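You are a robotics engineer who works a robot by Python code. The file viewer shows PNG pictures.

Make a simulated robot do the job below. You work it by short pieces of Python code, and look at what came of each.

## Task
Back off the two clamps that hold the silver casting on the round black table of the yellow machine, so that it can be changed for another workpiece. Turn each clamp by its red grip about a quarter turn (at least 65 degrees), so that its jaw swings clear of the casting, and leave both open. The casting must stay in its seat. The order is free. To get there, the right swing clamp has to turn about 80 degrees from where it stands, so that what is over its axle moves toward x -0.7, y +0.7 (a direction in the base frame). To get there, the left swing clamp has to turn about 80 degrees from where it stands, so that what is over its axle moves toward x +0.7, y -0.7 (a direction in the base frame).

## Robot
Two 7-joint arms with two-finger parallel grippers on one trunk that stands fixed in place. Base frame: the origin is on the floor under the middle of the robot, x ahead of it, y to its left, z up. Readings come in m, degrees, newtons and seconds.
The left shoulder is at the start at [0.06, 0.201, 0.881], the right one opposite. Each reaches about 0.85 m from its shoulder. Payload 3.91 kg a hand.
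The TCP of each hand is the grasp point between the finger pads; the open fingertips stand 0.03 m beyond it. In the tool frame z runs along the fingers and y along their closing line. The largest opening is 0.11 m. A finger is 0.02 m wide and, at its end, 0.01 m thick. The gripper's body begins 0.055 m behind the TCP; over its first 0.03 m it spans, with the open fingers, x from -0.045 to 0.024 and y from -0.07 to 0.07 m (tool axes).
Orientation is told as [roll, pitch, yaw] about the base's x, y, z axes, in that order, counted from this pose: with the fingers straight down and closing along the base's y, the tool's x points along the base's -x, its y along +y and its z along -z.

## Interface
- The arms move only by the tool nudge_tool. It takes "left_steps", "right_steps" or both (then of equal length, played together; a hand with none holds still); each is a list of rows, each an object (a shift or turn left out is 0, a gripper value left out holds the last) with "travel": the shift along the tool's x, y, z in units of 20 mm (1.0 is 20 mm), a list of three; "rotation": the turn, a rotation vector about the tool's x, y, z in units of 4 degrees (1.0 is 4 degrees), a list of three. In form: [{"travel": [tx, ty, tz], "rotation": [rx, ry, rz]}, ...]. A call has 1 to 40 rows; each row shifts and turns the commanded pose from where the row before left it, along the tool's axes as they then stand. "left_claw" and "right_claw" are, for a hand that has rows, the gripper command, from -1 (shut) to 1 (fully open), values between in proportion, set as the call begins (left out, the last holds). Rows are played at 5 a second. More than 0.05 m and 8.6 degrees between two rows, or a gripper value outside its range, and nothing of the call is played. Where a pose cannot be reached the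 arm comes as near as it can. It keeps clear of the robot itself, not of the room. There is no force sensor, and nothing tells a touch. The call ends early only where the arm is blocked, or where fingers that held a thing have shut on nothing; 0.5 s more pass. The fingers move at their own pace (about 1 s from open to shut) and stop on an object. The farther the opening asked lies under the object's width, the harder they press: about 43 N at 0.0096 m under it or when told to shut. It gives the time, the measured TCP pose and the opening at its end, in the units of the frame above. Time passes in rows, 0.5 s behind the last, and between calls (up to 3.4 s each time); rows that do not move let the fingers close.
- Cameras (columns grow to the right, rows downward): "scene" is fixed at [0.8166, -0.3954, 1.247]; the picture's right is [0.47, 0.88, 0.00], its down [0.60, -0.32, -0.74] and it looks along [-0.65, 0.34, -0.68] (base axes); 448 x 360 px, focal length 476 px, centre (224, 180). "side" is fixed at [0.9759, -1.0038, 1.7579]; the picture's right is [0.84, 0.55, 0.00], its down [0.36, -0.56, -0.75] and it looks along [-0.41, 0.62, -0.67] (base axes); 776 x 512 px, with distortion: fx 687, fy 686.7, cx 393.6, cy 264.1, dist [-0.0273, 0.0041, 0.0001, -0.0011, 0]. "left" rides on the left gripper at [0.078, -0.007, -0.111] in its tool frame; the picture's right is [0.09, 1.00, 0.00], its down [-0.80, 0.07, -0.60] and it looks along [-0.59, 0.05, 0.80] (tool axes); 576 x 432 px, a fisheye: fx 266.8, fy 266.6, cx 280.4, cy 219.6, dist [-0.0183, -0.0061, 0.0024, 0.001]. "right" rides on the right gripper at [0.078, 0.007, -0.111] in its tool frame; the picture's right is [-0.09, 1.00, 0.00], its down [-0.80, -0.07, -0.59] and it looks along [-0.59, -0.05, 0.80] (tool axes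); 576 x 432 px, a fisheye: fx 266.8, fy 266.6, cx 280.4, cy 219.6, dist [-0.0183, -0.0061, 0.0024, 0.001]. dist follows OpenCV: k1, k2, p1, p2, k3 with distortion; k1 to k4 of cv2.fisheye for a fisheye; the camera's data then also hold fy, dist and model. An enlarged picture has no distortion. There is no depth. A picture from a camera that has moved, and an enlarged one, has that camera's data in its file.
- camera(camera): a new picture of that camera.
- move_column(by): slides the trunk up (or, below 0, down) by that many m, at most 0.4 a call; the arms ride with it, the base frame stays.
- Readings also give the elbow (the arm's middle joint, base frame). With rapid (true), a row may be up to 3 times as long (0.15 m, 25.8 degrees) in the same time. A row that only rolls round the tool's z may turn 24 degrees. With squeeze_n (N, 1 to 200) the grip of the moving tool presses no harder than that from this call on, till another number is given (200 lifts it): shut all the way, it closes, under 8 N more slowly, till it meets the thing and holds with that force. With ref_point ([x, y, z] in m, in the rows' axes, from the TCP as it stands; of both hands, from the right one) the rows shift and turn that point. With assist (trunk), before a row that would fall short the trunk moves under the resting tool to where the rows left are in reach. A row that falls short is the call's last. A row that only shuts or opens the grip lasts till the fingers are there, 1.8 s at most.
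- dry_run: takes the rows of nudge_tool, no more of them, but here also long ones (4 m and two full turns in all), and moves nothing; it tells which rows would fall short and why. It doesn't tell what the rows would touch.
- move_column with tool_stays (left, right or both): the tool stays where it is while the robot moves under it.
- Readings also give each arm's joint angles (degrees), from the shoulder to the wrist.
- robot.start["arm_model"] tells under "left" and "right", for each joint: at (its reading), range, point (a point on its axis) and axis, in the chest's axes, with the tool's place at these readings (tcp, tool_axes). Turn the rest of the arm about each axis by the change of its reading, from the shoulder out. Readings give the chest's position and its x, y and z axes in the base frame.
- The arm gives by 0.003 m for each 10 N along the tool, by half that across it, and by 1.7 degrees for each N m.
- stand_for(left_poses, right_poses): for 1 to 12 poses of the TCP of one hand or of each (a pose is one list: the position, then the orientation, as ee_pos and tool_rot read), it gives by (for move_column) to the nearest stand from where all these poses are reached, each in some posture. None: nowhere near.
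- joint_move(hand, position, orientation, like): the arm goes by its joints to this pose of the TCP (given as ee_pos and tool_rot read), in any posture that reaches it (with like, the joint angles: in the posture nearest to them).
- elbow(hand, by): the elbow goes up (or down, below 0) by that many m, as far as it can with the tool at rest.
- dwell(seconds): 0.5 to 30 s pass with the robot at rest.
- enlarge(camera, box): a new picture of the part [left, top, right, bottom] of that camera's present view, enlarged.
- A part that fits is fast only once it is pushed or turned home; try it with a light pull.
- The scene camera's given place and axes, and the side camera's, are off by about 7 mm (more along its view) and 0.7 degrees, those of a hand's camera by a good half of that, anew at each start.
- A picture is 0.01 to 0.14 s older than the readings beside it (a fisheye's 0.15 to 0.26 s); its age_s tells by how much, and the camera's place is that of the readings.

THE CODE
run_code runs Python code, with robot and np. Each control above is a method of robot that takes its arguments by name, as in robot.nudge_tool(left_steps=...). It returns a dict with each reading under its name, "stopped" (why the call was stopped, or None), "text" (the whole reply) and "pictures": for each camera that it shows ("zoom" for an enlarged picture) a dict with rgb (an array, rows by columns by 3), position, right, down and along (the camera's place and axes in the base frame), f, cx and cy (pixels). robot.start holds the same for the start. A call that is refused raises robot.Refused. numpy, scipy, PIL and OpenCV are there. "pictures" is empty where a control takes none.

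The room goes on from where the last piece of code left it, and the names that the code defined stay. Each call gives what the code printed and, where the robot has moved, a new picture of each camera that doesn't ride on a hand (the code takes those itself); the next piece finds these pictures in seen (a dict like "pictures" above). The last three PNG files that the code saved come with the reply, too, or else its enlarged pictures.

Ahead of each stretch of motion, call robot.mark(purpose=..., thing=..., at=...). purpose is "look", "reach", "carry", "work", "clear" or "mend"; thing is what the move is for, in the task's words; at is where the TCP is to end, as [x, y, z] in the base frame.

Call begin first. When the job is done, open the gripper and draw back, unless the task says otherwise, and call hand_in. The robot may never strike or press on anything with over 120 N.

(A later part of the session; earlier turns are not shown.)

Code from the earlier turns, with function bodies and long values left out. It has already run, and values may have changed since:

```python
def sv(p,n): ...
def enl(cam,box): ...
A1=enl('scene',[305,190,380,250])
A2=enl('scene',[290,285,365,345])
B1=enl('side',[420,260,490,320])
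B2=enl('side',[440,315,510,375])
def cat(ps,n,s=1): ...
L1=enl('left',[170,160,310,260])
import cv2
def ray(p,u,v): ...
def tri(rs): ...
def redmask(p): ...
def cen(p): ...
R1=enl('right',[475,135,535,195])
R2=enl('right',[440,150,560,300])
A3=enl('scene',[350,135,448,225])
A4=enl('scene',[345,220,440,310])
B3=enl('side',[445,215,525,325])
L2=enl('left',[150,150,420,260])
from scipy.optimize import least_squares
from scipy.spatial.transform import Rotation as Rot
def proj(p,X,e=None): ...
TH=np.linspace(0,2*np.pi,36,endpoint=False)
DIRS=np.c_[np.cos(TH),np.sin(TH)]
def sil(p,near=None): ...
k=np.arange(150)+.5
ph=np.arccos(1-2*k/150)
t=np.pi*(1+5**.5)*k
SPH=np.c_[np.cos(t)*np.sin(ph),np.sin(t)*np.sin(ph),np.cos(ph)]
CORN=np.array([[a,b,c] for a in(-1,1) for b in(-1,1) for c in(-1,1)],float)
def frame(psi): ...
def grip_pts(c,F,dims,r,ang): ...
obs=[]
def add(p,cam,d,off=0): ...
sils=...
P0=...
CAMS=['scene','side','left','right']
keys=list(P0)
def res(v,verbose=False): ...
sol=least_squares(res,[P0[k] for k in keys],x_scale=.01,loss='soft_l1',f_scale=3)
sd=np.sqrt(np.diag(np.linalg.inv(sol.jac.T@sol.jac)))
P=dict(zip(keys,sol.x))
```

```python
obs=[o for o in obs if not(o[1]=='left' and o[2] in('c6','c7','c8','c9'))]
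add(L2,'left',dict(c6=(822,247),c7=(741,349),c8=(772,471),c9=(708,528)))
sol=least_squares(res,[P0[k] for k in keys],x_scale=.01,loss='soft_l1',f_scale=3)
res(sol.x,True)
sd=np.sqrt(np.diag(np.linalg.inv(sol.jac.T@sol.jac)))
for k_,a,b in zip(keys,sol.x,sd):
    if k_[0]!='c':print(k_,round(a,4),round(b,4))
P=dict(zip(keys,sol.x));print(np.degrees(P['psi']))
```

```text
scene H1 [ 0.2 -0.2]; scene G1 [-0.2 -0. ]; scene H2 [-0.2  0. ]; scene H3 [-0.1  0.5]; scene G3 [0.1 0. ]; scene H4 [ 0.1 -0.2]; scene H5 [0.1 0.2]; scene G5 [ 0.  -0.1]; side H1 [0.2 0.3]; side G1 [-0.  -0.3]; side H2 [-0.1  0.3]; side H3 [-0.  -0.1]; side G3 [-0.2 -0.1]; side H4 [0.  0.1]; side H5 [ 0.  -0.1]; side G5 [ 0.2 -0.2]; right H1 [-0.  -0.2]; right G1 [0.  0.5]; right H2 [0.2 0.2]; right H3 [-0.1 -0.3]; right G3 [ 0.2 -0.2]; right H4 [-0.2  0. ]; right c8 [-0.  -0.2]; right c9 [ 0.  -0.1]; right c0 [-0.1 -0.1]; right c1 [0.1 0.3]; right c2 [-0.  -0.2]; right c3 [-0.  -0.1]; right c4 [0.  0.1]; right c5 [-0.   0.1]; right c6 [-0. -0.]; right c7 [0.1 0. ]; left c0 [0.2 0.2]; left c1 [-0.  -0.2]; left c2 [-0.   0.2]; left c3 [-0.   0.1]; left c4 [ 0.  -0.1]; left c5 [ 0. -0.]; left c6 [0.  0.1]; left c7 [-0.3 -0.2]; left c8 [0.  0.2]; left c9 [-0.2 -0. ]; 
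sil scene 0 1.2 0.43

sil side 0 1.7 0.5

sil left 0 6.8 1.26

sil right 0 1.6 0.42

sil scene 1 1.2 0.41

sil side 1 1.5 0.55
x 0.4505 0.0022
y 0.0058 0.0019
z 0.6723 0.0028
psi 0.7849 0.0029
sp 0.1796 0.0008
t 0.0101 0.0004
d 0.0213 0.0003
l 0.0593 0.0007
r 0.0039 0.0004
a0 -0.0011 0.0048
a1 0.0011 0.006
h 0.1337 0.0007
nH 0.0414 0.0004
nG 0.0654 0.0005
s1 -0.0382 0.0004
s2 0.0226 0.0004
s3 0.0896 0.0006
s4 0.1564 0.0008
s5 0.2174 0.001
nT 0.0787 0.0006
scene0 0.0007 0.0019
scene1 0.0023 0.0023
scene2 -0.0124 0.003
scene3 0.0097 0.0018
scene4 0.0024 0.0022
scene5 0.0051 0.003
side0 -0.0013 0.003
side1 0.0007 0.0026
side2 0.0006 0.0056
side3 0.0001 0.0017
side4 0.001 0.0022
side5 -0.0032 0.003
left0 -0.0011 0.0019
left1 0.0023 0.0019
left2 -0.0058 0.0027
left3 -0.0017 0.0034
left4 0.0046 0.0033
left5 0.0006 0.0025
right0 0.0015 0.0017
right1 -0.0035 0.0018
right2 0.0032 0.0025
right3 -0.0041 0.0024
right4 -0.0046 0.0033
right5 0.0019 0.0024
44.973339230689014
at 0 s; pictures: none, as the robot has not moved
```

```python
from scipy.spatial.transform import Slerp
F=frame(P['psi']);e_,n_,up=F.T
GL=np.array([P['x'],P['y'],P['z']]);GR=GL+e_*0.18
R0=np.diag([-1.,1,-1])
def rpy2R(a):return Rot.from_euler('xyz',a,degrees=True).as_matrix()@R0
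def R2rpy(R):return Rot.from_matrix(R@R0.T).as_euler('xyz',degrees=True)
def Rg(a):
    R=np.array([-up,np.cross(n_,-up),n_]).T
    return R@Rot.from_rotvec([0,0,np.radians(a)]).as_matrix()
def rows(p,R,poses):
    out=[]
    for q,S in poses:
        out.append(dict(travel=[float(x) for x in R.T@(q-p)/.02],rotation=[float(x) for x in np.degrees(Rot.from_matrix(R.T@S).as_rotvec())/4]))
        p,R=q,S
    return out
import warnings;warnings.simplefilter('ignore')
def pl(p,R):return [float(x) for x in list(p)+list(R2rpy(R))]
way=[(GR-.08*n_,Rg(0)),(GR-.023*n_,Rg(0)),(GR-.023*n_,Rg(-80)),(GR-.065*n_,Rg(-80)),(GL-.065*n_,Rg(0)),(GL-.023*n_,Rg(0)),(GL-.023*n_,Rg(80)),(GL-.08*n_,Rg(80))]
print(robot.stand_for(right_poses=[pl(*w) for w in way])['text'])
print(robot.stand_for(left_poses=[pl(*w) for w in way[4:]])['text'])
p0=np.array(robot.start['right_ee_pos']);Rs=rpy2R(robot.start['right_tool_rot'])
d=robot.dry_run(right_steps=rows(p0,Rs,way));print(d)
```

```text
by: 0.0
by: 0.0
{'stopped': None, 'text': 'every row is in reach', 'every row is in reach': '', 'pictures': {}}
at 0 s; pictures: scene, side
```

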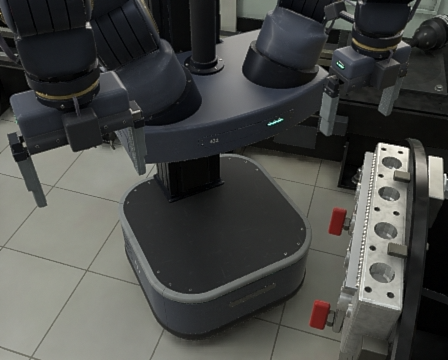

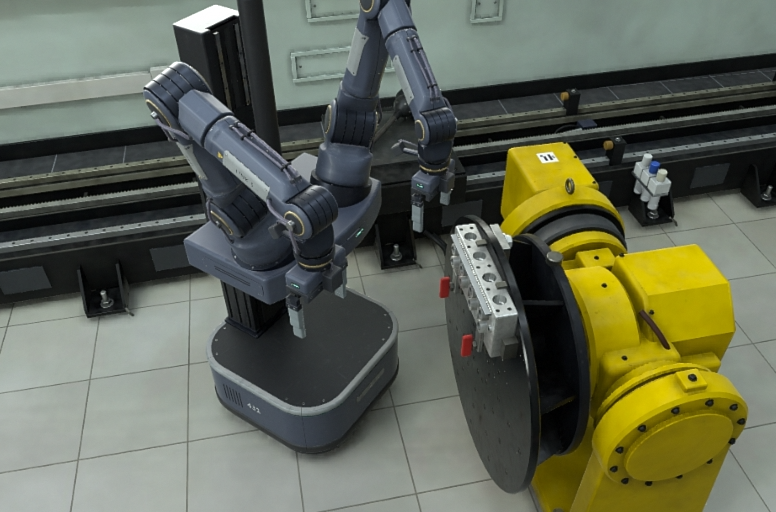

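```python
AM=robot.start['arm_model']['right']
cp=np.array(robot.start['chest position']);CA=np.array(robot.start['chest axes']).T
def fk(q):
    R=np.eye(3);t=np.zeros(3);pts=[];axs=[]
    for i in range(7):
        a=np.array(AM['axis'][i]);a/=np.linalg.norm(a);p=np.array(AM['point'][i])
        pts.append(cp+CA@(R@p+t));axs.append(CA@R@a)
        Q=Rot.from_rotvec(a*np.radians(q[i]-AM['at'][i])).as_matrix()
        t=t+R@(p-Q@p);R=R@Q
    return cp+CA@(R@AM['tcp']+t),CA@R@np.array(AM['tool_axes']).T,np.array(pts),np.array(axs)
def ik(q,p,R):
    q=np.array(q,float)
    for _ in range(60):
        x,S,pts,axs=fk(q)
        e=np.r_[p-x,.2*Rot.from_matrix(R@S.T).as_rotvec()]
        if np.linalg.norm(e)<1e-5:break
        J=np.r_[np.cross(axs,x-pts).T,.2*axs.T]
        q+=np.degrees(J.T@np.linalg.solve(J@J.T+1e-4*np.eye(6),e))*.7
    return q
def line(a,b,N,ease=False):
    s=np.arange(1,N+1)/N
    if ease:s=.5*s+.5*(3*s**2-2*s**3)
    sl=Slerp([0,1],Rot.from_matrix([a[1],b[1]]))
    return [(a[0]+(b[0]-a[0])*t,sl(min(t,1)).as_matrix()) for t in s]
np.set_printoptions(suppress=True,precision=4,linewidth=160)
q=AM['at'];prev=(p0,Rs)
for i,w in enumerate(way):
    for p,R in line(prev,w,16):
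        q=ik(q,p,R)
        if i==0:print('  ',q.round(0))
    print(i,q.round(0),fk(q)[2][3],fk(q)[2][5]);prev=w
```

```text
[ 10.   6.  -3. 104. -18.  62.  -8.]
   [ 11.   5.  -3. 108. -15.  54. -13.]
   [ 12.   5.  -3. 111. -10.  46. -18.]
   [ 14.   6.  -2. 115.  -4.  37. -26.]
   [ 17.   7.  -1. 118.   6.  30. -38.]
   [ 23.   9.   4. 120.  20.  23. -55.]
   [ 33.  13.  13. 122.  39.  18. -78.]
   [  48.   18.   28.  124.   59.   14. -103.]
   [  64.   29.   47.  125.   76.    8. -130.]
   [  80.   52.   70.  124.   75.  -10. -146.]
   [  81.   63.   71.  123.   64.  -11. -146.]
   [  81.   71.   70.  121.   58.   -9. -149.]
   [  81.   78.   68.  118.   53.   -4. -153.]
   [  80.   83.   65.  115.   49.    3. -156.]
   [  78.   87.   62.  110.   46.   11. -159.]
   [  75.   90.   60.  104.   43.   19. -161.]
0 [  75.   90.   60.  104.   43.   19. -161.] [ 0.1438 -0.5084  0.767 ] [ 0.3762 -0.323   0.6722]
1 [  68.   96.   63.   99.   44.   13. -162.] [ 0.1864 -0.4818  0.7412] [ 0.4165 -0.2827  0.6722]
2 [  71.  102.   69.   99.    6.   10. -209.] [ 0.1692 -0.4698  0.7072] [ 0.4165 -0.2827  0.6724]
3 [  77.   99.   68.  103.    6.   13. -209.] [ 0.1329 -0.4881  0.7174] [ 0.3868 -0.3124  0.6724]
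4 [  93.  124.   55.  127.   31.  -12. -182.] [ 0.0421 -0.3991  0.6072] [ 0.2596 -0.1851  0.6722]
5 [  86.  131.   60.  122.   29.  -16. -182.] [ 0.0748 -0.3646  0.5853] [ 0.2893 -0.1554  0.6722]
6 [ 101.  148.   61.  122.   56.  -31. -142.] [ 0.024  -0.2666  0.5511] [ 0.2892 -0.1553  0.6722]
7 [ 109.  136.   56.  129.   65.  -26. -145.] [-0.0178 -0.3262  0.5763] [ 0.2489 -0.1956  0.6722]
at 0 s; pictures: none, as the robot has not moved
```

```python
rng=np.array(AM['range'])
def ikfix(p,R,q3,seed):
    def f(v):
        q=np.insert(v,2,q3);x,S,_,_=fk(q);return np.r_[p-x,.2*Rot.from_matrix(R@S.T).as_rotvec()]
    s=least_squares(f,np.delete(seed,2));return np.insert(s.x,2,q3),s.cost
for q3 in(-20,0,20,40):
  for seed in([10,40,0,100,-40,-60,20],[10,40,0,100,140,60,-160]):
    print('q3',q3)
    for i in(1,4,5):
        q,c=ikfix(*way[i],q3,np.array(seed,float));print('   ',i,q.round(0),round(c,8),fk(q)[2][3])
```

```text
q3 -20
    1 [  7.  69. -20.  99. -59. -85.   6.] 0.0 [ 0.373  -0.277   0.9812]
    4 [  -8.   79.  -20.  127.  -43. -108.  -17.] 0.0 [ 0.3876 -0.1769  0.9567]
    5 [ -16.   79.  -20.  122.  -35. -104.  -10.] 0.0 [ 0.3786 -0.1372  0.9707]
q3 -20
    1 [   7.   69.  -20.   99.  121.   85. -174.] 0.0 [ 0.373  -0.2771  0.9811]
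    4 [  -8.   79.  -20.  127.  137.  108. -197.] 0.0 [ 0.3877 -0.177   0.9566]
    5 [ -16.   79.  -20.  122.  145.  104. -190.] 0.0 [ 0.3787 -0.1374  0.9706]
q3 0
    1 [ 22.  67.   0.  99. -70. -71.  -1.] 0.0 [ 0.3458 -0.3589  0.9665]
    4 [ 16.  75.   0. 127. -56. -88. -33.] 0.0 [ 0.3738 -0.3139  0.9325]
    5 [  7.  75.   0. 122. -48. -88. -28.] 0.0 [ 0.3838 -0.268   0.9474]
q3 0
    1 [  22.   67.    0.   99.  110.   71. -181.] 0.0 [ 0.3458 -0.3589  0.9664]
    4 [  16.   75.    0.  127.  124.   88. -213.] 0.0 [ 0.3737 -0.314   0.9324]
    5 [   7.   75.    0.  122.  132.   88. -208.] 0.0 [ 0.3838 -0.2681  0.9473]
q3 20
    1 [ 38.  69.  20.  99. -80. -55.  -6.] 0.0 [ 0.3072 -0.4266  0.9267]
    4 [ 40.  79.  20. 127. -64. -66. -47.] 0.0 [ 0.3147 -0.4224  0.8671]
    5 [ 30.  79.  20. 122. -56. -68. -43.] 0.0 [ 0.3473 -0.3782  0.8828]
q3 20
    1 [  38.   69.   20.   99.  100.   55. -186.] 0.0 [ 0.3072 -0.4266  0.9266]
    4 [  40.   79.   20.  127.  116.   66. -227.] 0.0 [ 0.3146 -0.4225  0.867 ]
    5 [  30.   79.   20.  122.  124.   68. -223.] 0.0 [ 0.3473 -0.3783  0.8827]
q3 40
    1 [ 53.  78.  40.  99. -93. -37.  -7.] 0.0 [ 0.2566 -0.475   0.8588]
    4 [ 66.  95.  40. 127. -65. -36. -65.] 0.0 [ 0.1976 -0.4808  0.7501]
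    5 [ 140.  167.   40.  122.   59.  -53. -242.] 0.0 [ 0.0009 -0.1346  0.5548]
q3 40
    1 [  53.   78.   40.   99.   87.   37. -187.] 0.0 [ 0.2566 -0.475   0.8587]
    4 [  66.   95.   40.  127.  115.   36. -245.] 0.0 [ 0.1975 -0.4808  0.7499]
    5 [ 140.  167.   40.  122.   59.  -53. -242.] 0.0 [ 0.0009 -0.1346  0.5548]
at 0 s; pictures: none, as the robot has not moved
```

```python
pre=(GR-.08*n_,Rg(0))
qg,c=ikfix(*pre,3,np.array([22,67,0,99,-70,-71,-1.]));print(qg,c)
qs=np.array(AM['at'])
for t in np.linspace(0,1,11):
    x,S,pts,_=fk(qs+(qg-qs)*t);tips=[x+S@[0,s*.065,.03] for s in(-1,1)]
    print(round(t,1),x,[F.T@(k-GR) for k in tips])
print(R2rpy(pre[1]),np.abs(rpy2R([0,-90,np.degrees(P['psi'])])-pre[1]).max())
```

```text
[ 32.8173  63.5748   3.     104.5025 -78.2565 -70.5522  -3.0096] 1.8867434953954702e-16
0.0 [ 0.3859 -0.3468  0.8832] [array([ 0.0698, -0.3409,  0.1809]), array([-0.0222, -0.249 ,  0.1809])]
0.1 [ 0.432  -0.3654  0.8464] [array([ 0.1219, -0.3181,  0.1503]), array([ 0.0262, -0.2309,  0.1387])]
0.2 [ 0.4745 -0.3762  0.8117] [array([ 0.1656, -0.2902,  0.1212]), array([ 0.0655, -0.2099,  0.1003])]
0.3 [ 0.5123 -0.3769  0.7786] [array([ 0.198 , -0.2567,  0.0928]), array([ 0.0931, -0.185 ,  0.0653])]
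0.4 [ 0.5436 -0.3664  0.7471] [array([ 0.2168, -0.2186,  0.065 ]), array([ 0.1069, -0.1566,  0.0339])]
0.5 [ 0.5663 -0.3452  0.7183] [array([ 0.2205, -0.1779,  0.0389]), array([ 0.1055, -0.1262,  0.0069])]
0.6 [ 0.5788 -0.315   0.6937] [array([ 0.209 , -0.1377,  0.0161]), array([ 0.0894, -0.0966, -0.0139])]
0.7 [ 0.58   -0.2788  0.6754] [array([ 0.1839, -0.1017, -0.0009]), array([ 0.0601, -0.0712, -0.0263])]
0.8 [ 0.5699 -0.2408  0.6652] [array([ 0.1484, -0.0732, -0.0099]), array([ 0.0214, -0.0531, -0.0286])]
0.9 [ 0.5496 -0.2057  0.6643] [array([ 0.107 , -0.0552, -0.0096]), array([-0.0222, -0.0453, -0.0196])]
1.0 [ 0.5211 -0.178   0.6723] [array([ 0.065, -0.05 ,  0.   ]), array([-0.065, -0.05 , -0.   ])]
[ 44.9733 -90.       0.    ] 1.6653345369377348e-16
at 0 s; pictures: none, as the robot has not moved
```

```python
robot.mark(purpose='reach',thing='red grip of the right swing clamp',at=[float(x) for x in GR-.023*n_])
m=robot.joint_move(hand='right',position=[float(x) for x in pre[0]],orientation=[0,-90,float(np.degrees(P['psi']))],like=[float(x) for x in qg])
print(m['text'])
c1=robot.camera(camera='right')['pictures']['right'];cat([c1],'r.png',2)
print({a:b for a,b in c1.items() if a!='rgb'})
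```

```text
clock: 4.5
left_ee_pos: [0.3666, 0.0873, 0.8174]
left_tool_rot: [0.1, 0.1, 0.1]
left_opening: 0.1104
left_joint angles: [-45.7, 22.4, -22.3, 113.6, -12.2, 54.6, 32.2]
left_elbow: [0.1496, 0.2201, 1.203]
right_ee_pos: [0.5209, -0.1782, 0.6715]
right_tool_rot: [99.3, -89.7, -54.2]
right_opening: 0.1101
right_joint angles: [33.5, 63.3, 3.7, 105.2, -78.5, -70.2, -3.3]
right_elbow: [0.3089, -0.4117, 0.9657]
trunk travel left (down, up): [-0.325, 0.265]
chest position: [0.0015, -0.0003, 0.88]
chest axes: [[1.0, 0.0, -0.0018], [0.0, 1.0, 0.0007], [0.0018, -0.0007, 1.0]]
{'position': array([ 0.4366, -0.2504,  0.5928]), 'right': array([-0.7032,  0.7051,  0.0916]), 'down': array([-0.3702, -0.473 ,  0.7995]), 'along': array([0.6071, 0.5283, 0.5936]), 'f': 266.8, 'cx': 280.4, 'cy': 219.6, 'fy': 266.6, 'dist': array([-0.0183, -0.0061,  0.0024,  0.001 ]), 'model': 'fisheye', 'age_s': 0.207}
at 5 s; pictures: scene, side, r.png
```

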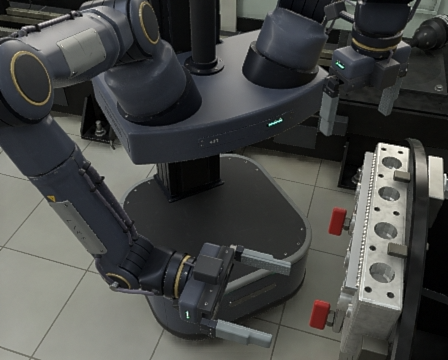

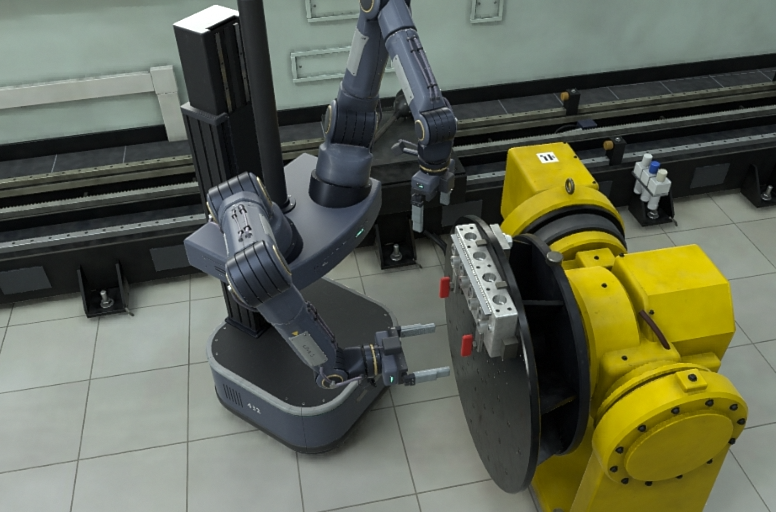

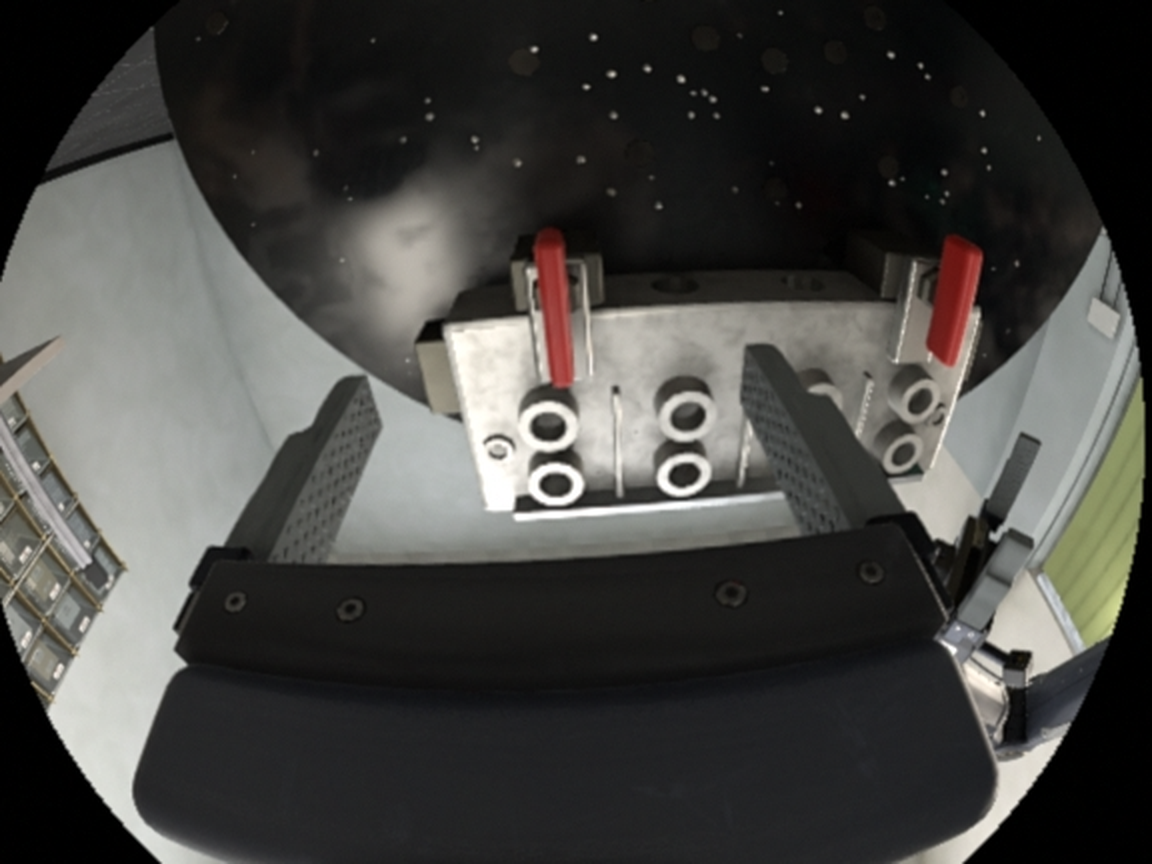

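```python
R3=enl('right',[225,100,325,205]);R4=enl('right',[435,105,505,195]);R5=enl('right',[150,150,410,250])
A5=enl('scene',[230,240,350,360]);B5=enl('side',[395,305,490,390])
cat([R3,R4],'r.png',1.5);cat([R5],'r2.png',2);cat([A5,B5],'a.png',1.5)
for p in(R3,R4,R5,A5,B5):print(p['f'],p['cx'],p['cy'])
sils+= [(R3,'right',1,sil(R3)),(R4,'right',0,sil(R4))]
sol=least_squares(res,sol.x,x_scale=.01,loss='soft_l1',f_scale=3)
res(sol.x,True)
sd=np.sqrt(np.diag(np.linalg.inv(sol.jac.T@sol.jac)))
for k_,a,b in zip(keys,sol.x,sd):
    if k_[0]!='c':print(k_,round(a,4),round(b,4))
```

```text
1316.8 317.5 647.8
927.1 -614.2 640.6
525.4 288.9 332.0
1428.1 26.0 -180.0
4135.2 92.7 -246.4
scene H1 [ 0.2 -0.5]; scene G1 [-0.2 -0.3]; scene H2 [-0.2 -0.1]; scene H3 [-0.1  0.6]; scene G3 [0.1 0.2]; scene H4 [0. 0.]; scene H5 [0.  0.2]; scene G5 [-0.  -0.1]; side H1 [0.1 0. ]; side G1 [-0.1 -0.6]; side H2 [-0.1  0.2]; side H3 [0. 0.]; side G3 [-0.2 -0. ]; side H4 [0.  0.2]; side H5 [-0.  -0.1]; side G5 [ 0.1 -0.2]; right H1 [-0.5 -0.2]; right G1 [-0.1  0.4]; right H2 [0.1 0.2]; right H3 [ 0.  -0.3]; right G3 [ 0.5 -0.2]; right H4 [0.3 0. ]; right c8 [-0.1 -0.2]; right c9 [-0.  -0.1]; right c0 [-0.1 -0. ]; right c1 [0.1 0.3]; right c2 [-0.  -0.2]; right c3 [ 0.  -0.2]; right c4 [0. 0.]; right c5 [-0. -0.]; right c6 [-0. -0.]; right c7 [0.1 0. ]; left c0 [0.1 0.1]; left c1 [-0.  -0.3]; left c2 [0.  0.2]; left c3 [-0.1  0.1]; left c4 [-0.  -0.1]; left c5 [0. 0.]; left c6 [0.1 0.1]; left c7 [-0.3 -0.3]; left c8 [0.2 0.3]; left c9 [-0.   0.1]; 
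sil scene 0 1.1 0.45

sil side 0 1.5 0.49

sil left 0 7.0 1.3

sil right 0 1.7 0.39

sil scene 1 1.0 0.43

sil side 1 1.6 0.57

sil right 1 2.1 0.9

sil right 0 3.0 0.98
x 0.4513 0.0007
y 0.0082 0.0015
z 0.6669 0.0007
psi 0.783 0.0016
sp 0.1815 0.0006
t 0.0099 0.0002
d 0.0215 0.0002
l 0.06 0.0003
r 0.0038 0.0003
a0 -0.0003 0.0029
a1 -0.0003 0.0025
h 0.1358 0.0003
nH 0.0416 0.0004
nG 0.0659 0.0004
s1 -0.0382 0.0004
s2 0.0234 0.0004
s3 0.0912 0.0003
s4 0.1587 0.0005
s5 0.2202 0.0007
nT 0.0798 0.0005
scene0 -0.0003 0.0016
scene1 0.0047 0.0011
scene2 -0.017 0.0026
scene3 0.01 0.0015
scene4 0.0005 0.0017
scene5 0.0042 0.0022
side0 -0.0026 0.0026
side1 0.0017 0.0022
side2 -0.0122 0.0048
side3 0.0008 0.0015
side4 -0.0003 0.0016
side5 -0.0048 0.0021
left0 0.0017 0.0017
left1 0.001 0.0011
left2 -0.0043 0.0014
left3 -0.0035 0.0031
left4 0.0034 0.0029
left5 -0.001 0.0019
right0 -0.0005 0.0015
right1 -0.0046 0.0011
right2 0.0021 0.0009
right3 -0.0062 0.0021
right4 -0.001 0.0022
right5 0.0003 0.001
at 5 s; pictures: r.png, r2.png, a.png
```

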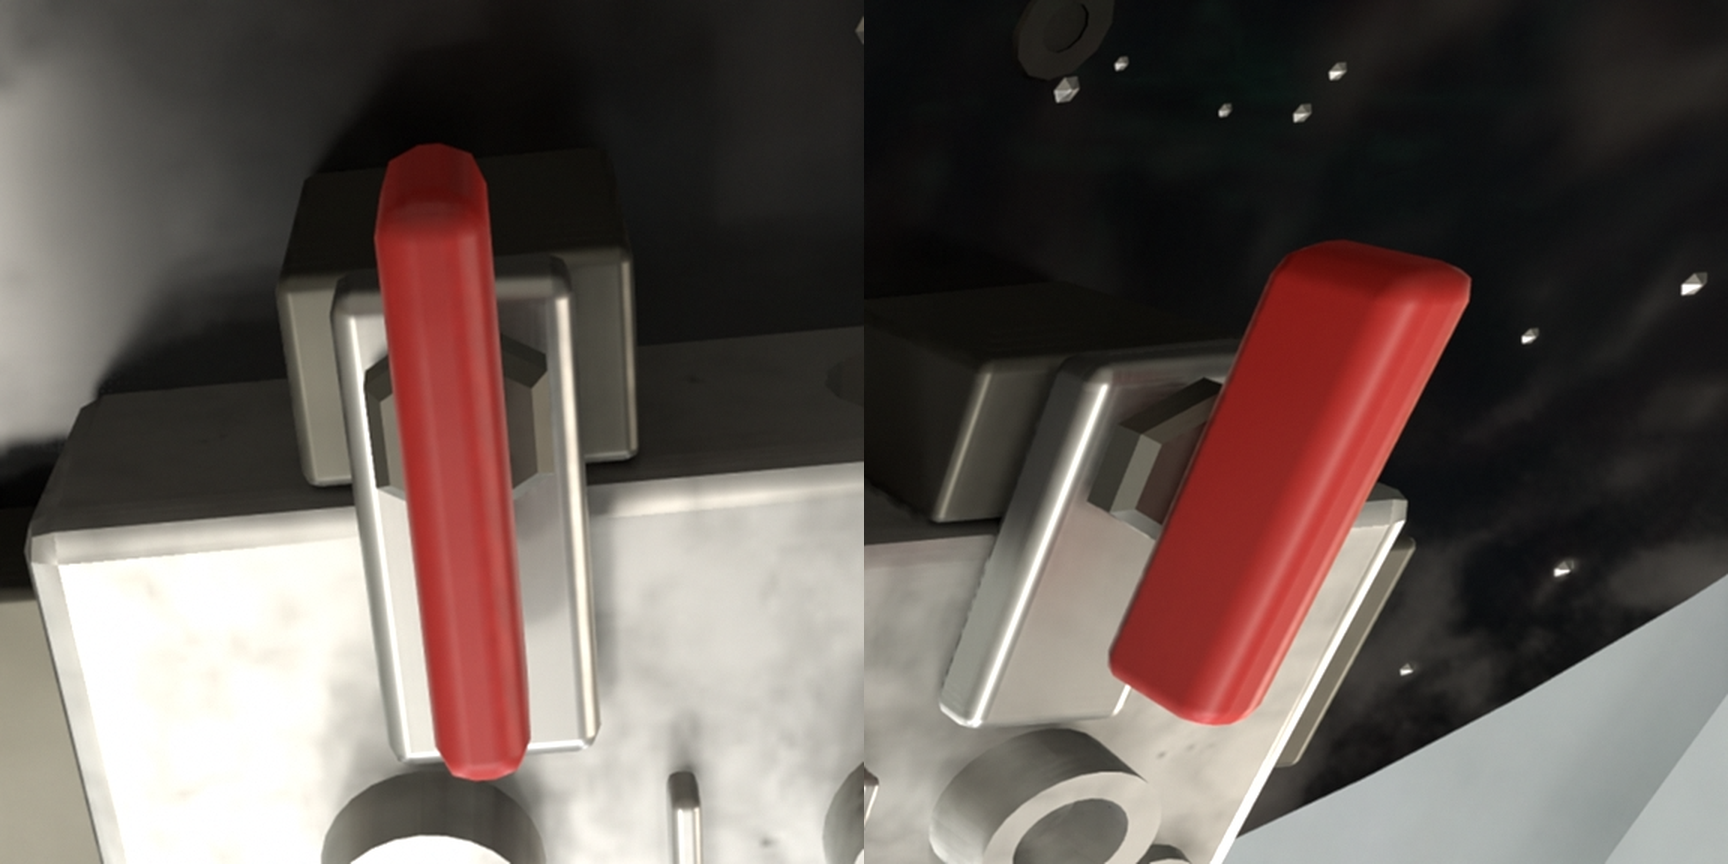

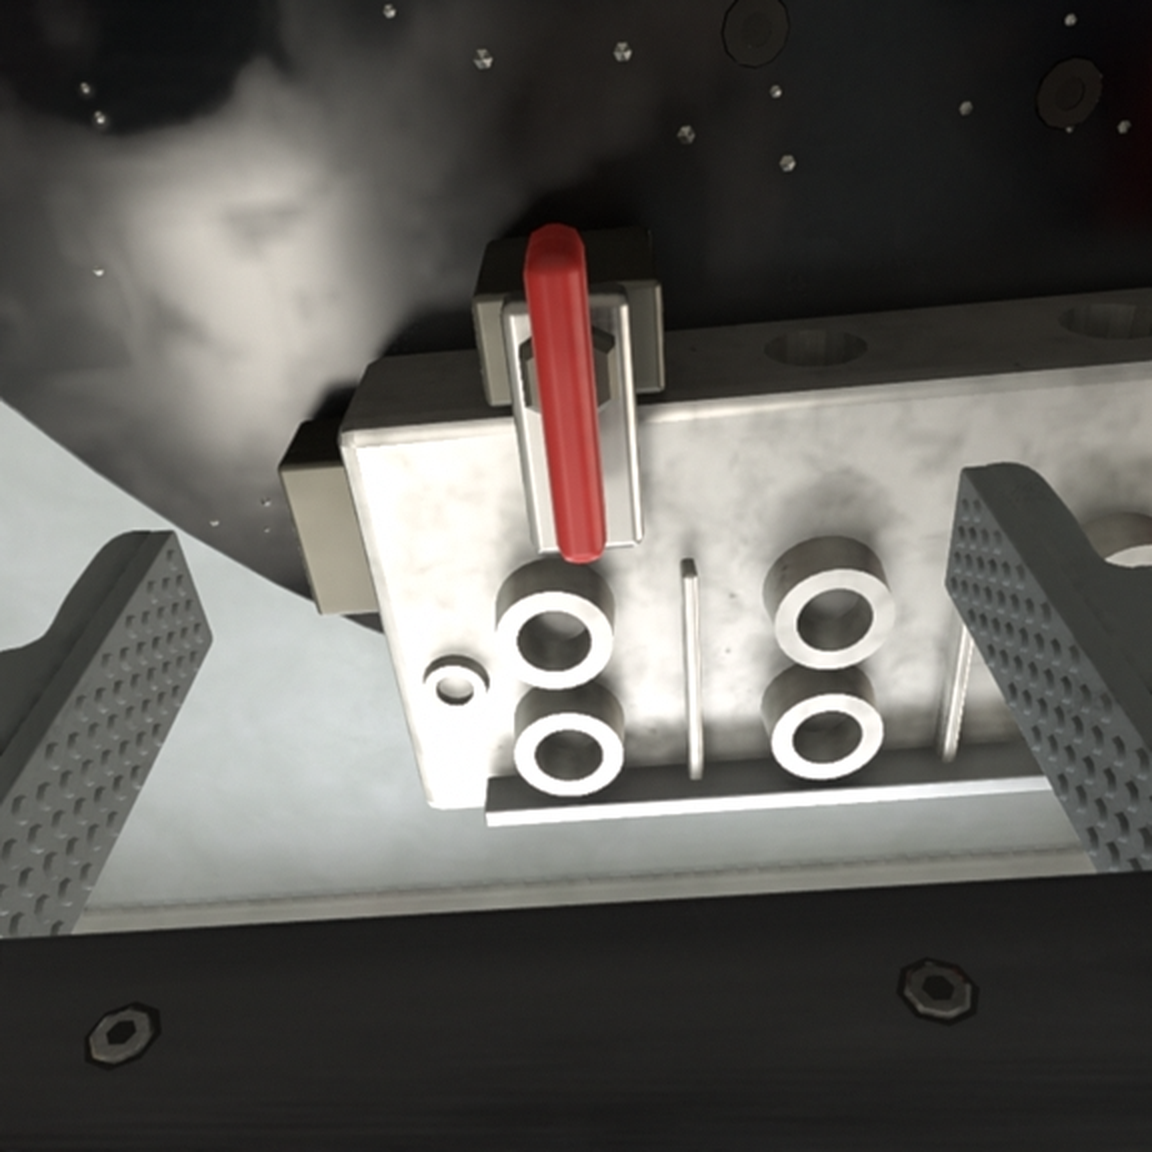

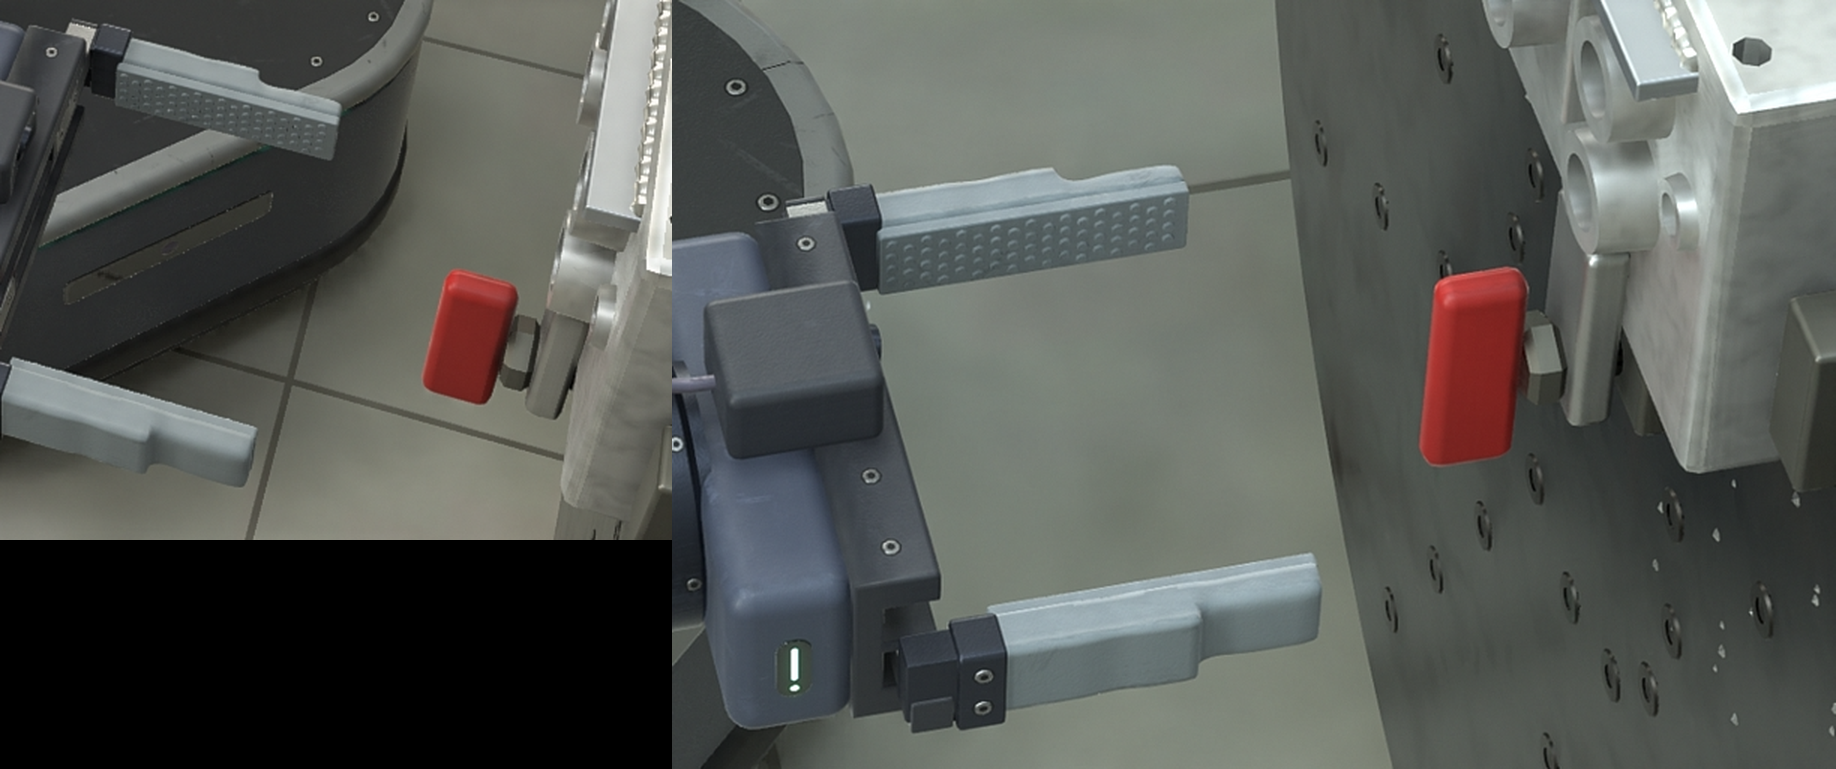

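```python
pm=np.array(m['right_ee_pos']);Rm=rpy2R(m['right_tool_rot'])
fo=[(R5,'right',(1,-1),(172/2,530/2)),(R5,'right',(-1,-1),(213/2,638/2)),(R5,'right',(1,1),(963/2,469/2)),(R5,'right',(-1,1),(945/2,583/2)),
(A5,'scene',(-1,1),(338/1.5,122/1.5)),(A5,'scene',(1,1),(331/1.5,160/1.5)),(A5,'scene',(-1,-1),(257/1.5,427/1.5)),
(B5,'side',(-1,1),((1188-672)/1.5,192/1.5)),(B5,'side',(1,1),((1186-672)/1.5,246/1.5)),(B5,'side',(-1,-1),((1313-672)/1.5,553/1.5))]
for k,(u,v) in dict(c0=(1224,110),c1=(1302,113),c2=(1337,71)).items():pass
def res2(v,verbose=False):
    out=list(res(v[:-2]));Pq=dict(zip(keys,v));w,tz=v[-2:]
    for p,c,(a,b),uv in fo:
        E=np.array([Pq[f'{c}{j}'] for j in range(6)])
        r_=proj(p,pm+Rm@[a*w,b*.055,tz],E)[0]-uv;out+=list(r_/1.2)
        if verbose:print(c,a,b,r_.round(1))
    return np.array(out+[(w-.01)/.001,(tz-.03)/.001])
v0=np.r_[sol.x,.01,.03];res2(v0,True)
sol2=least_squares(res2,v0,x_scale=.01,loss='soft_l1',f_scale=3);print('after');res2(sol2.x,True)
P=dict(zip(keys,sol2.x));print({k:round(float(P[k]),4) for k in keys if k[0]!='c'},sol2.x[-2:])
F2=frame(P['psi']);GL2=np.array([P['x'],P['y'],P['z']]);GR2=GL2+F2[:,0]*P['sp'];print(GL2,GR2,np.degrees(P['psi']),Rm.T@(GR2-pm))
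```

```text
right 1 -1 [12.   2.4]
right -1 -1 [10.4  3.5]
right 1 1 [-5.5  4.2]
right -1 1 [-4.5  6.5]
scene -1 1 [3.1 3. ]
scene 1 1 [3.8 1.6]
scene -1 -1 [ 6.9 -2.7]
side -1 1 [ 7.5 -2.1]
side 1 1 [ 6.6 -0.3]
side -1 -1 [ 7.2 -7.8]
after
right 1 -1 [3.6 0.6]
right -1 -1 [2.1 1. ]
right 1 1 [0.1 1.5]
right -1 1 [0.7 2.9]
scene -1 1 [-1.1  3.5]
scene 1 1 [-0.3  1.1]
scene -1 -1 [1.1 0.2]
side -1 1 [1.2 1.5]
side 1 1 [0.4 1.8]
side -1 -1 [ 1.2 -0.4]
{'x': 0.4521, 'y': 0.0054, 'z': 0.6689, 'psi': 0.7844, 'sp': 0.1787, 't': 0.0097, 'd': 0.0212, 'l': 0.0589, 'r': 0.0036, 'a0': 0.0013, 'a1': -0.0011, 'h': 0.1348, 'nH': 0.0404, 'nG': 0.0643, 's1': -0.0367, 's2': 0.0242, 's3': 0.091, 's4': 0.1574, 's5': 0.2178, 'nT': 0.0791, 'scene0': -0.0008, 'scene1': 0.0067, 'scene2': -0.0075, 'scene3': 0.0096, 'scene4': -0.0008, 'scene5': 0.0082, 'side0': -0.0016, 'side1': 0.0045, 'side2': 0.0082, 'side3': 0.0, 'side4': -0.0001, 'side5': -0.0021, 'left0': -0.0017, 'left1': 0.0021, 'left2': -0.003, 'left3': -0.003, 'left4': 0.0036, 'left5': -0.0008, 'right0': -0.0006, 'right1': -0.0024, 'right2': 0.0059, 'right3': -0.0097, 'right4': -0.0041, 'right5': 0.0003} [0.0095 0.0275]
[0.4521 0.0054 0.6689] [ 0.5783 -0.1211  0.6689] 44.94262052861137 [ 0.0027 -0.0004  0.081 ]
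at 5 s; pictures: none, as the robot has not moved
```

```python
def res2(v,verbose=False):
    out=list(res(v[:-3]));Pq=dict(zip(keys,v));w,tz,g=v[-3:]
    for p,c,(a,b),uv in fo:
        E=np.array([Pq[f'{c}{j}'] for j in range(6)])
        r_=proj(p,pm+Rm@[a*w,b*g,tz],E)[0]-uv;out+=list(r_/1.2)
        if verbose:print(c,a,b,r_.round(1))
    return np.array(out+[(w-.01)/.001,(tz-.03)/.001,(g-.055)/.002])
sol2=least_squares(res2,np.r_[sol.x,.01,.03,.055],x_scale=.01,loss='soft_l1',f_scale=3);res2(sol2.x,True)
P=dict(zip(keys,sol2.x));print({k:round(float(P[k]),4) for k in keys if k[0]!='c'},sol2.x[-3:])
F2=frame(P['psi']);GL2=np.array([P['x'],P['y'],P['z']]);GR2=GL2+F2[:,0]*P['sp'];print(GL2,GR2,np.degrees(P['psi']),Rm.T@(GR2-pm))
```

```text
right 1 -1 [1.9 0.8]
right -1 -1 [0.6 1.8]
right 1 1 [1.1 1.6]
right -1 1 [1.6 3.7]
scene -1 1 [-0.6  2.3]
scene 1 1 [0.3 0.3]
scene -1 -1 [1.2 1.4]
side -1 1 [ 1.2 -0.3]
side 1 1 [0.5 0.6]
side -1 -1 [2.4 0.4]
{'x': 0.4513, 'y': 0.0069, 'z': 0.6684, 'psi': 0.7838, 'sp': 0.1802, 't': 0.0097, 'd': 0.0213, 'l': 0.0594, 'r': 0.0037, 'a0': 0.0034, 'a1': -0.0003, 'h': 0.1352, 'nH': 0.041, 'nG': 0.065, 's1': -0.037, 's2': 0.0242, 's3': 0.0915, 's4': 0.1585, 's5': 0.2194, 'nT': 0.0794, 'scene0': -0.0005, 'scene1': 0.0068, 'scene2': -0.0116, 'scene3': 0.0078, 'scene4': -0.0001, 'scene5': 0.0068, 'side0': -0.0001, 'side1': 0.0054, 'side2': 0.0, 'side3': -0.0013, 'side4': 0.0011, 'side5': -0.0035, 'left0': -0.0003, 'left1': 0.0019, 'left2': -0.0045, 'left3': -0.0043, 'left4': 0.0021, 'left5': -0.0012, 'right0': -0.0003, 'right1': -0.0023, 'right2': 0.0044, 'right3': -0.0112, 'right4': -0.0036, 'right5': 0.0008} [0.0097 0.0278 0.056 ]
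[0.4513 0.0069 0.6684] [ 0.5785 -0.1207  0.6684] 44.910641470913546 [ 0.0031 -0.0003  0.0814]
at 5 s; pictures: none, as the robot has not moved
```

```python
GL=np.array([.4513,.0069,.6683]);GR=np.array([.5785,-.1206,.6683])
cur=(pm,Rm)
def short(m):
    p=np.array(m['right_ee_pos']);R=rpy2R(m['right_tool_rot'])
    print('t',m['clock'],'stop',m['stopped'],'pos',p,'err',F.T@(p-cur[0]),'roterr',np.degrees(Rot.from_matrix(cur[1].T@R).as_rotvec()).round(1),'open',m['right_opening'],'q',m['right_joint angles'])
def go(poses,**kw):
    global cur
    m=robot.nudge_tool(right_steps=rows(*cur,poses),**kw);cur=poses[-1];short(m);return m
robot.mark(purpose='reach',thing='red grip of the right swing clamp',at=[float(x) for x in GR-.022*n_])
m=go(line(cur,(GR-.022*n_,Rg(0)),6,True),right_claw=-.3)
def look():
    c=robot.camera(camera='right')['pictures']['right'];cat([c],'r.png',2);return c
c=look();R6=enl('right',[215,130,345,260]);A6=enl('scene',[275,275,365,350]);B6=enl('side',[430,315,500,375]);cat([R6],'r2.png',1.5);cat([A6,B6],'a.png',1.5)
```

```text
t 6.1 stop None pos [ 0.563  -0.1361  0.6685] err [0.     0.0001 0.0002] roterr [-0.  -0.  -0.3] open 0.0389 q [27.9, 67.2, 7.0, 99.2, -72.9, -65.4, -3.5]
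at 6 s; pictures: scene, side, r.png, r2.png, a.png
```

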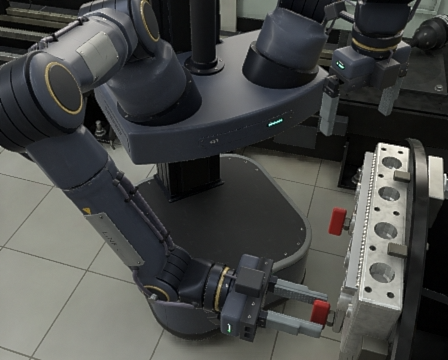

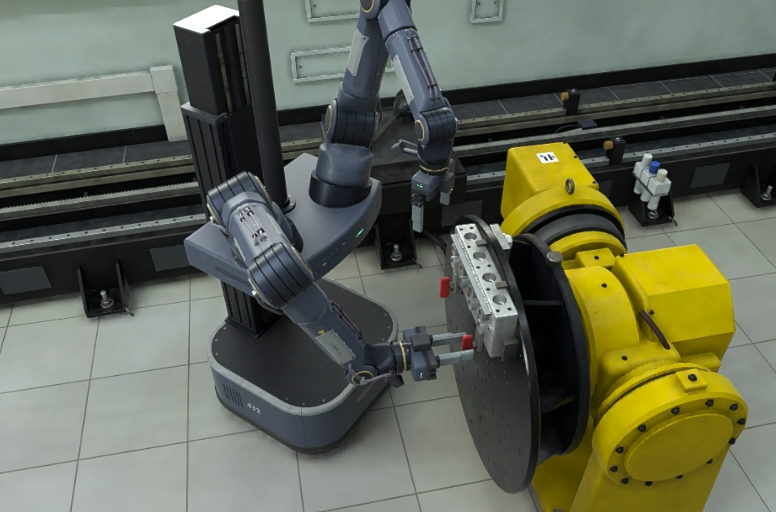

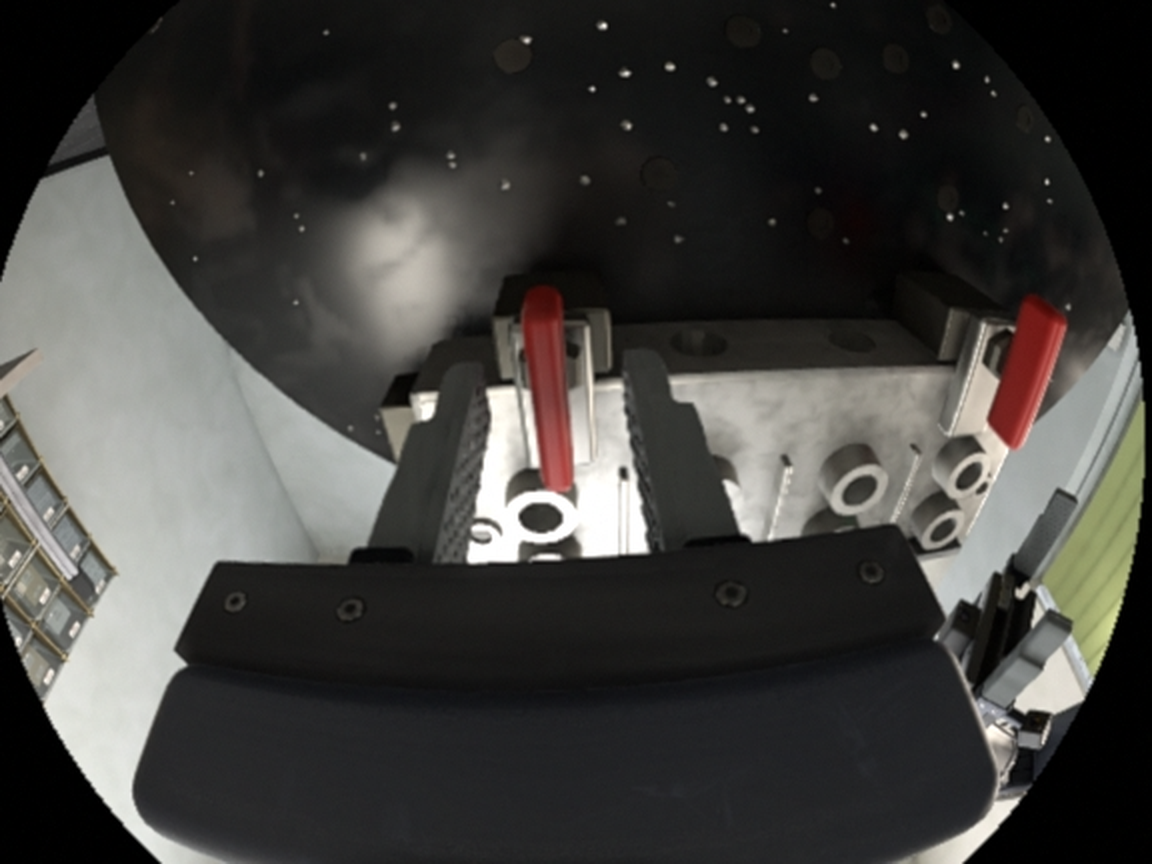

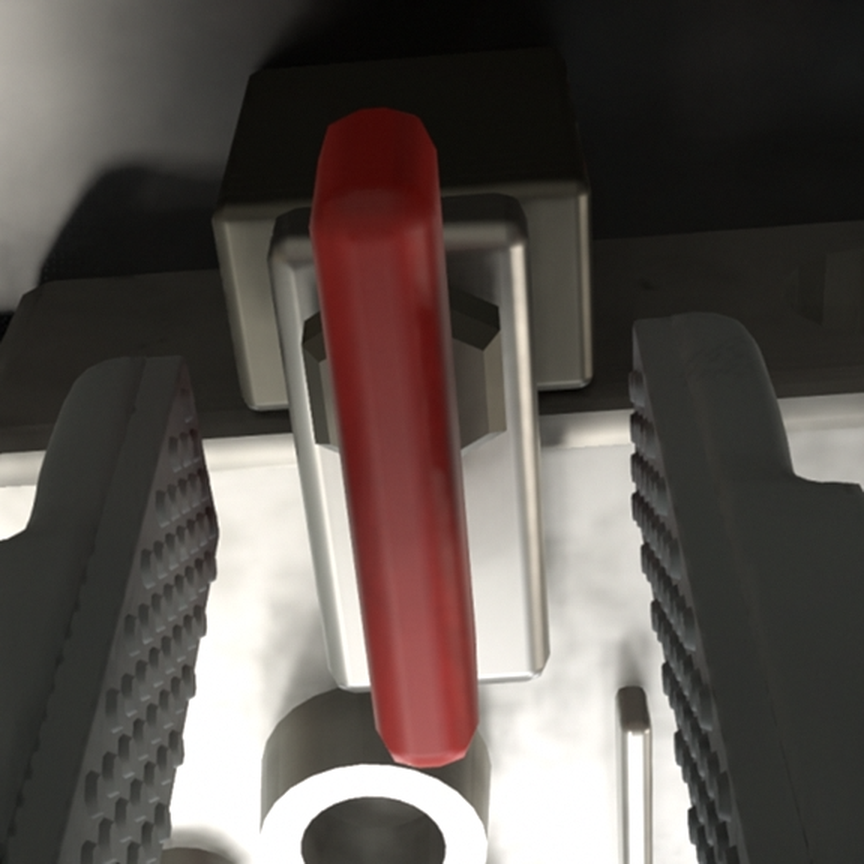

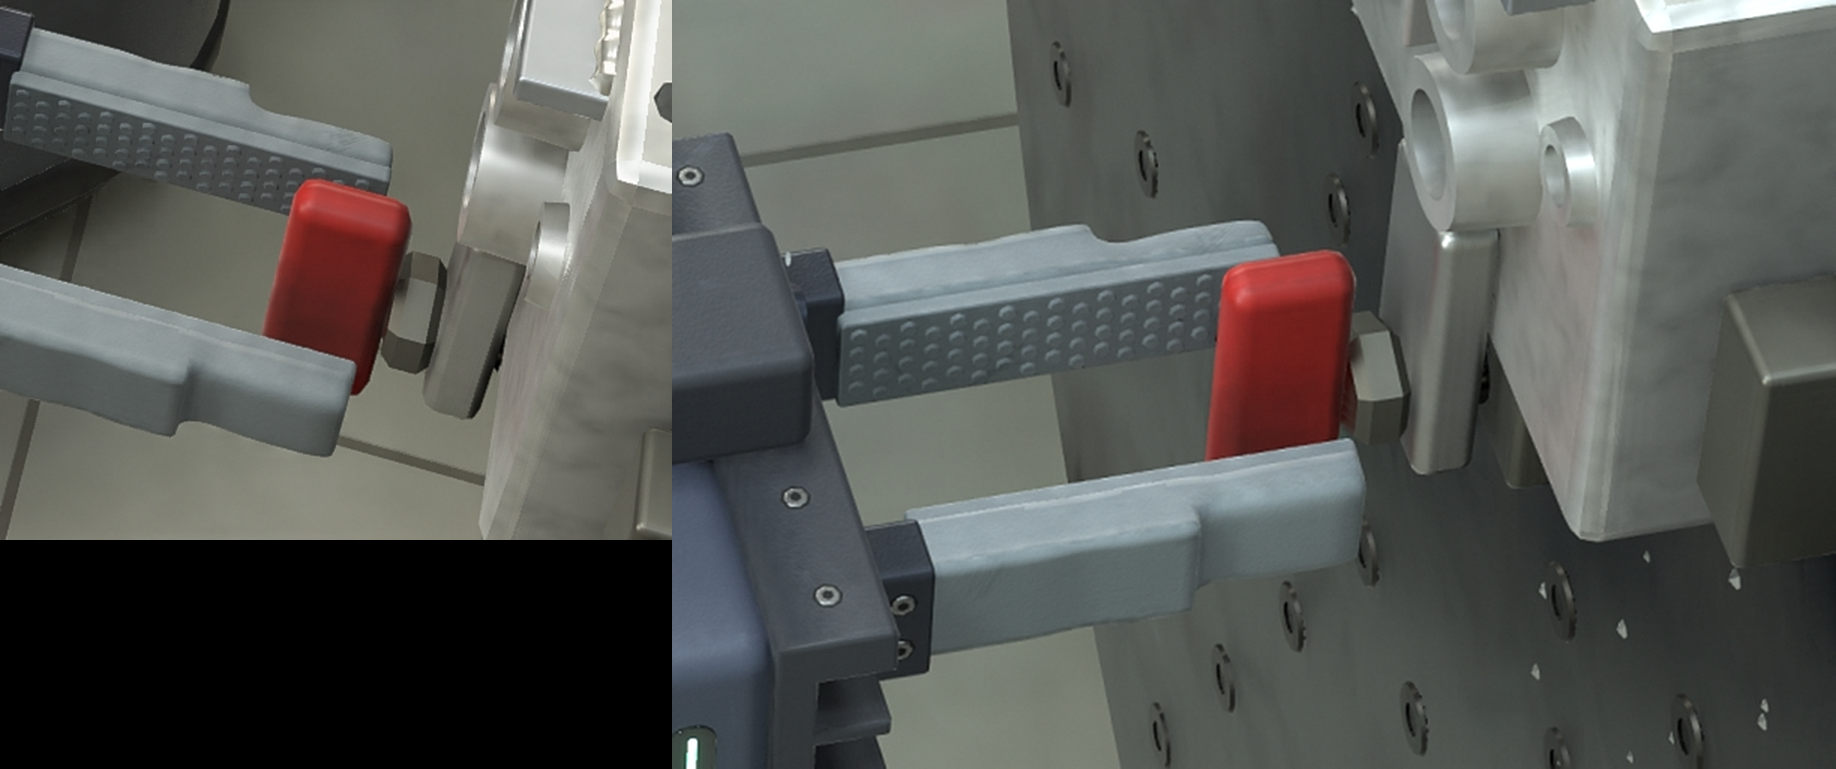

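```python
robot.mark(purpose='work',thing='red grip of the right swing clamp',at=[float(x) for x in cur[0]])
m=go([cur],right_claw=-1)
if .005<m['right_opening']<.013:
    m=go(line(cur,(cur[0],Rg(-80)),12,True))
c=look();A6=enl('scene',[275,275,365,350]);B6=enl('side',[430,315,500,375]);cat([A6,B6],'a.png',1.5)
```

```text
t 6.8 stop None pos [ 0.5622 -0.1366  0.6703] err [-0.0002 -0.0008  0.002 ] roterr [-0.  -0.1 -0.2] open 0.0097 q [27.9, 67.2, 7.1, 99.2, -72.9, -65.4, -3.3]
t 9.7 stop None pos [ 0.5696 -0.1435  0.6592] err [ 0.0099 -0.0005 -0.0091] roterr [-1.   1.7  2.8] open 0.0445 q [21.4, 67.1, -1.7, 98.8, -67.4, -70.7, -78.3]
at 10 s; pictures: scene, side, r.png, a.png
```

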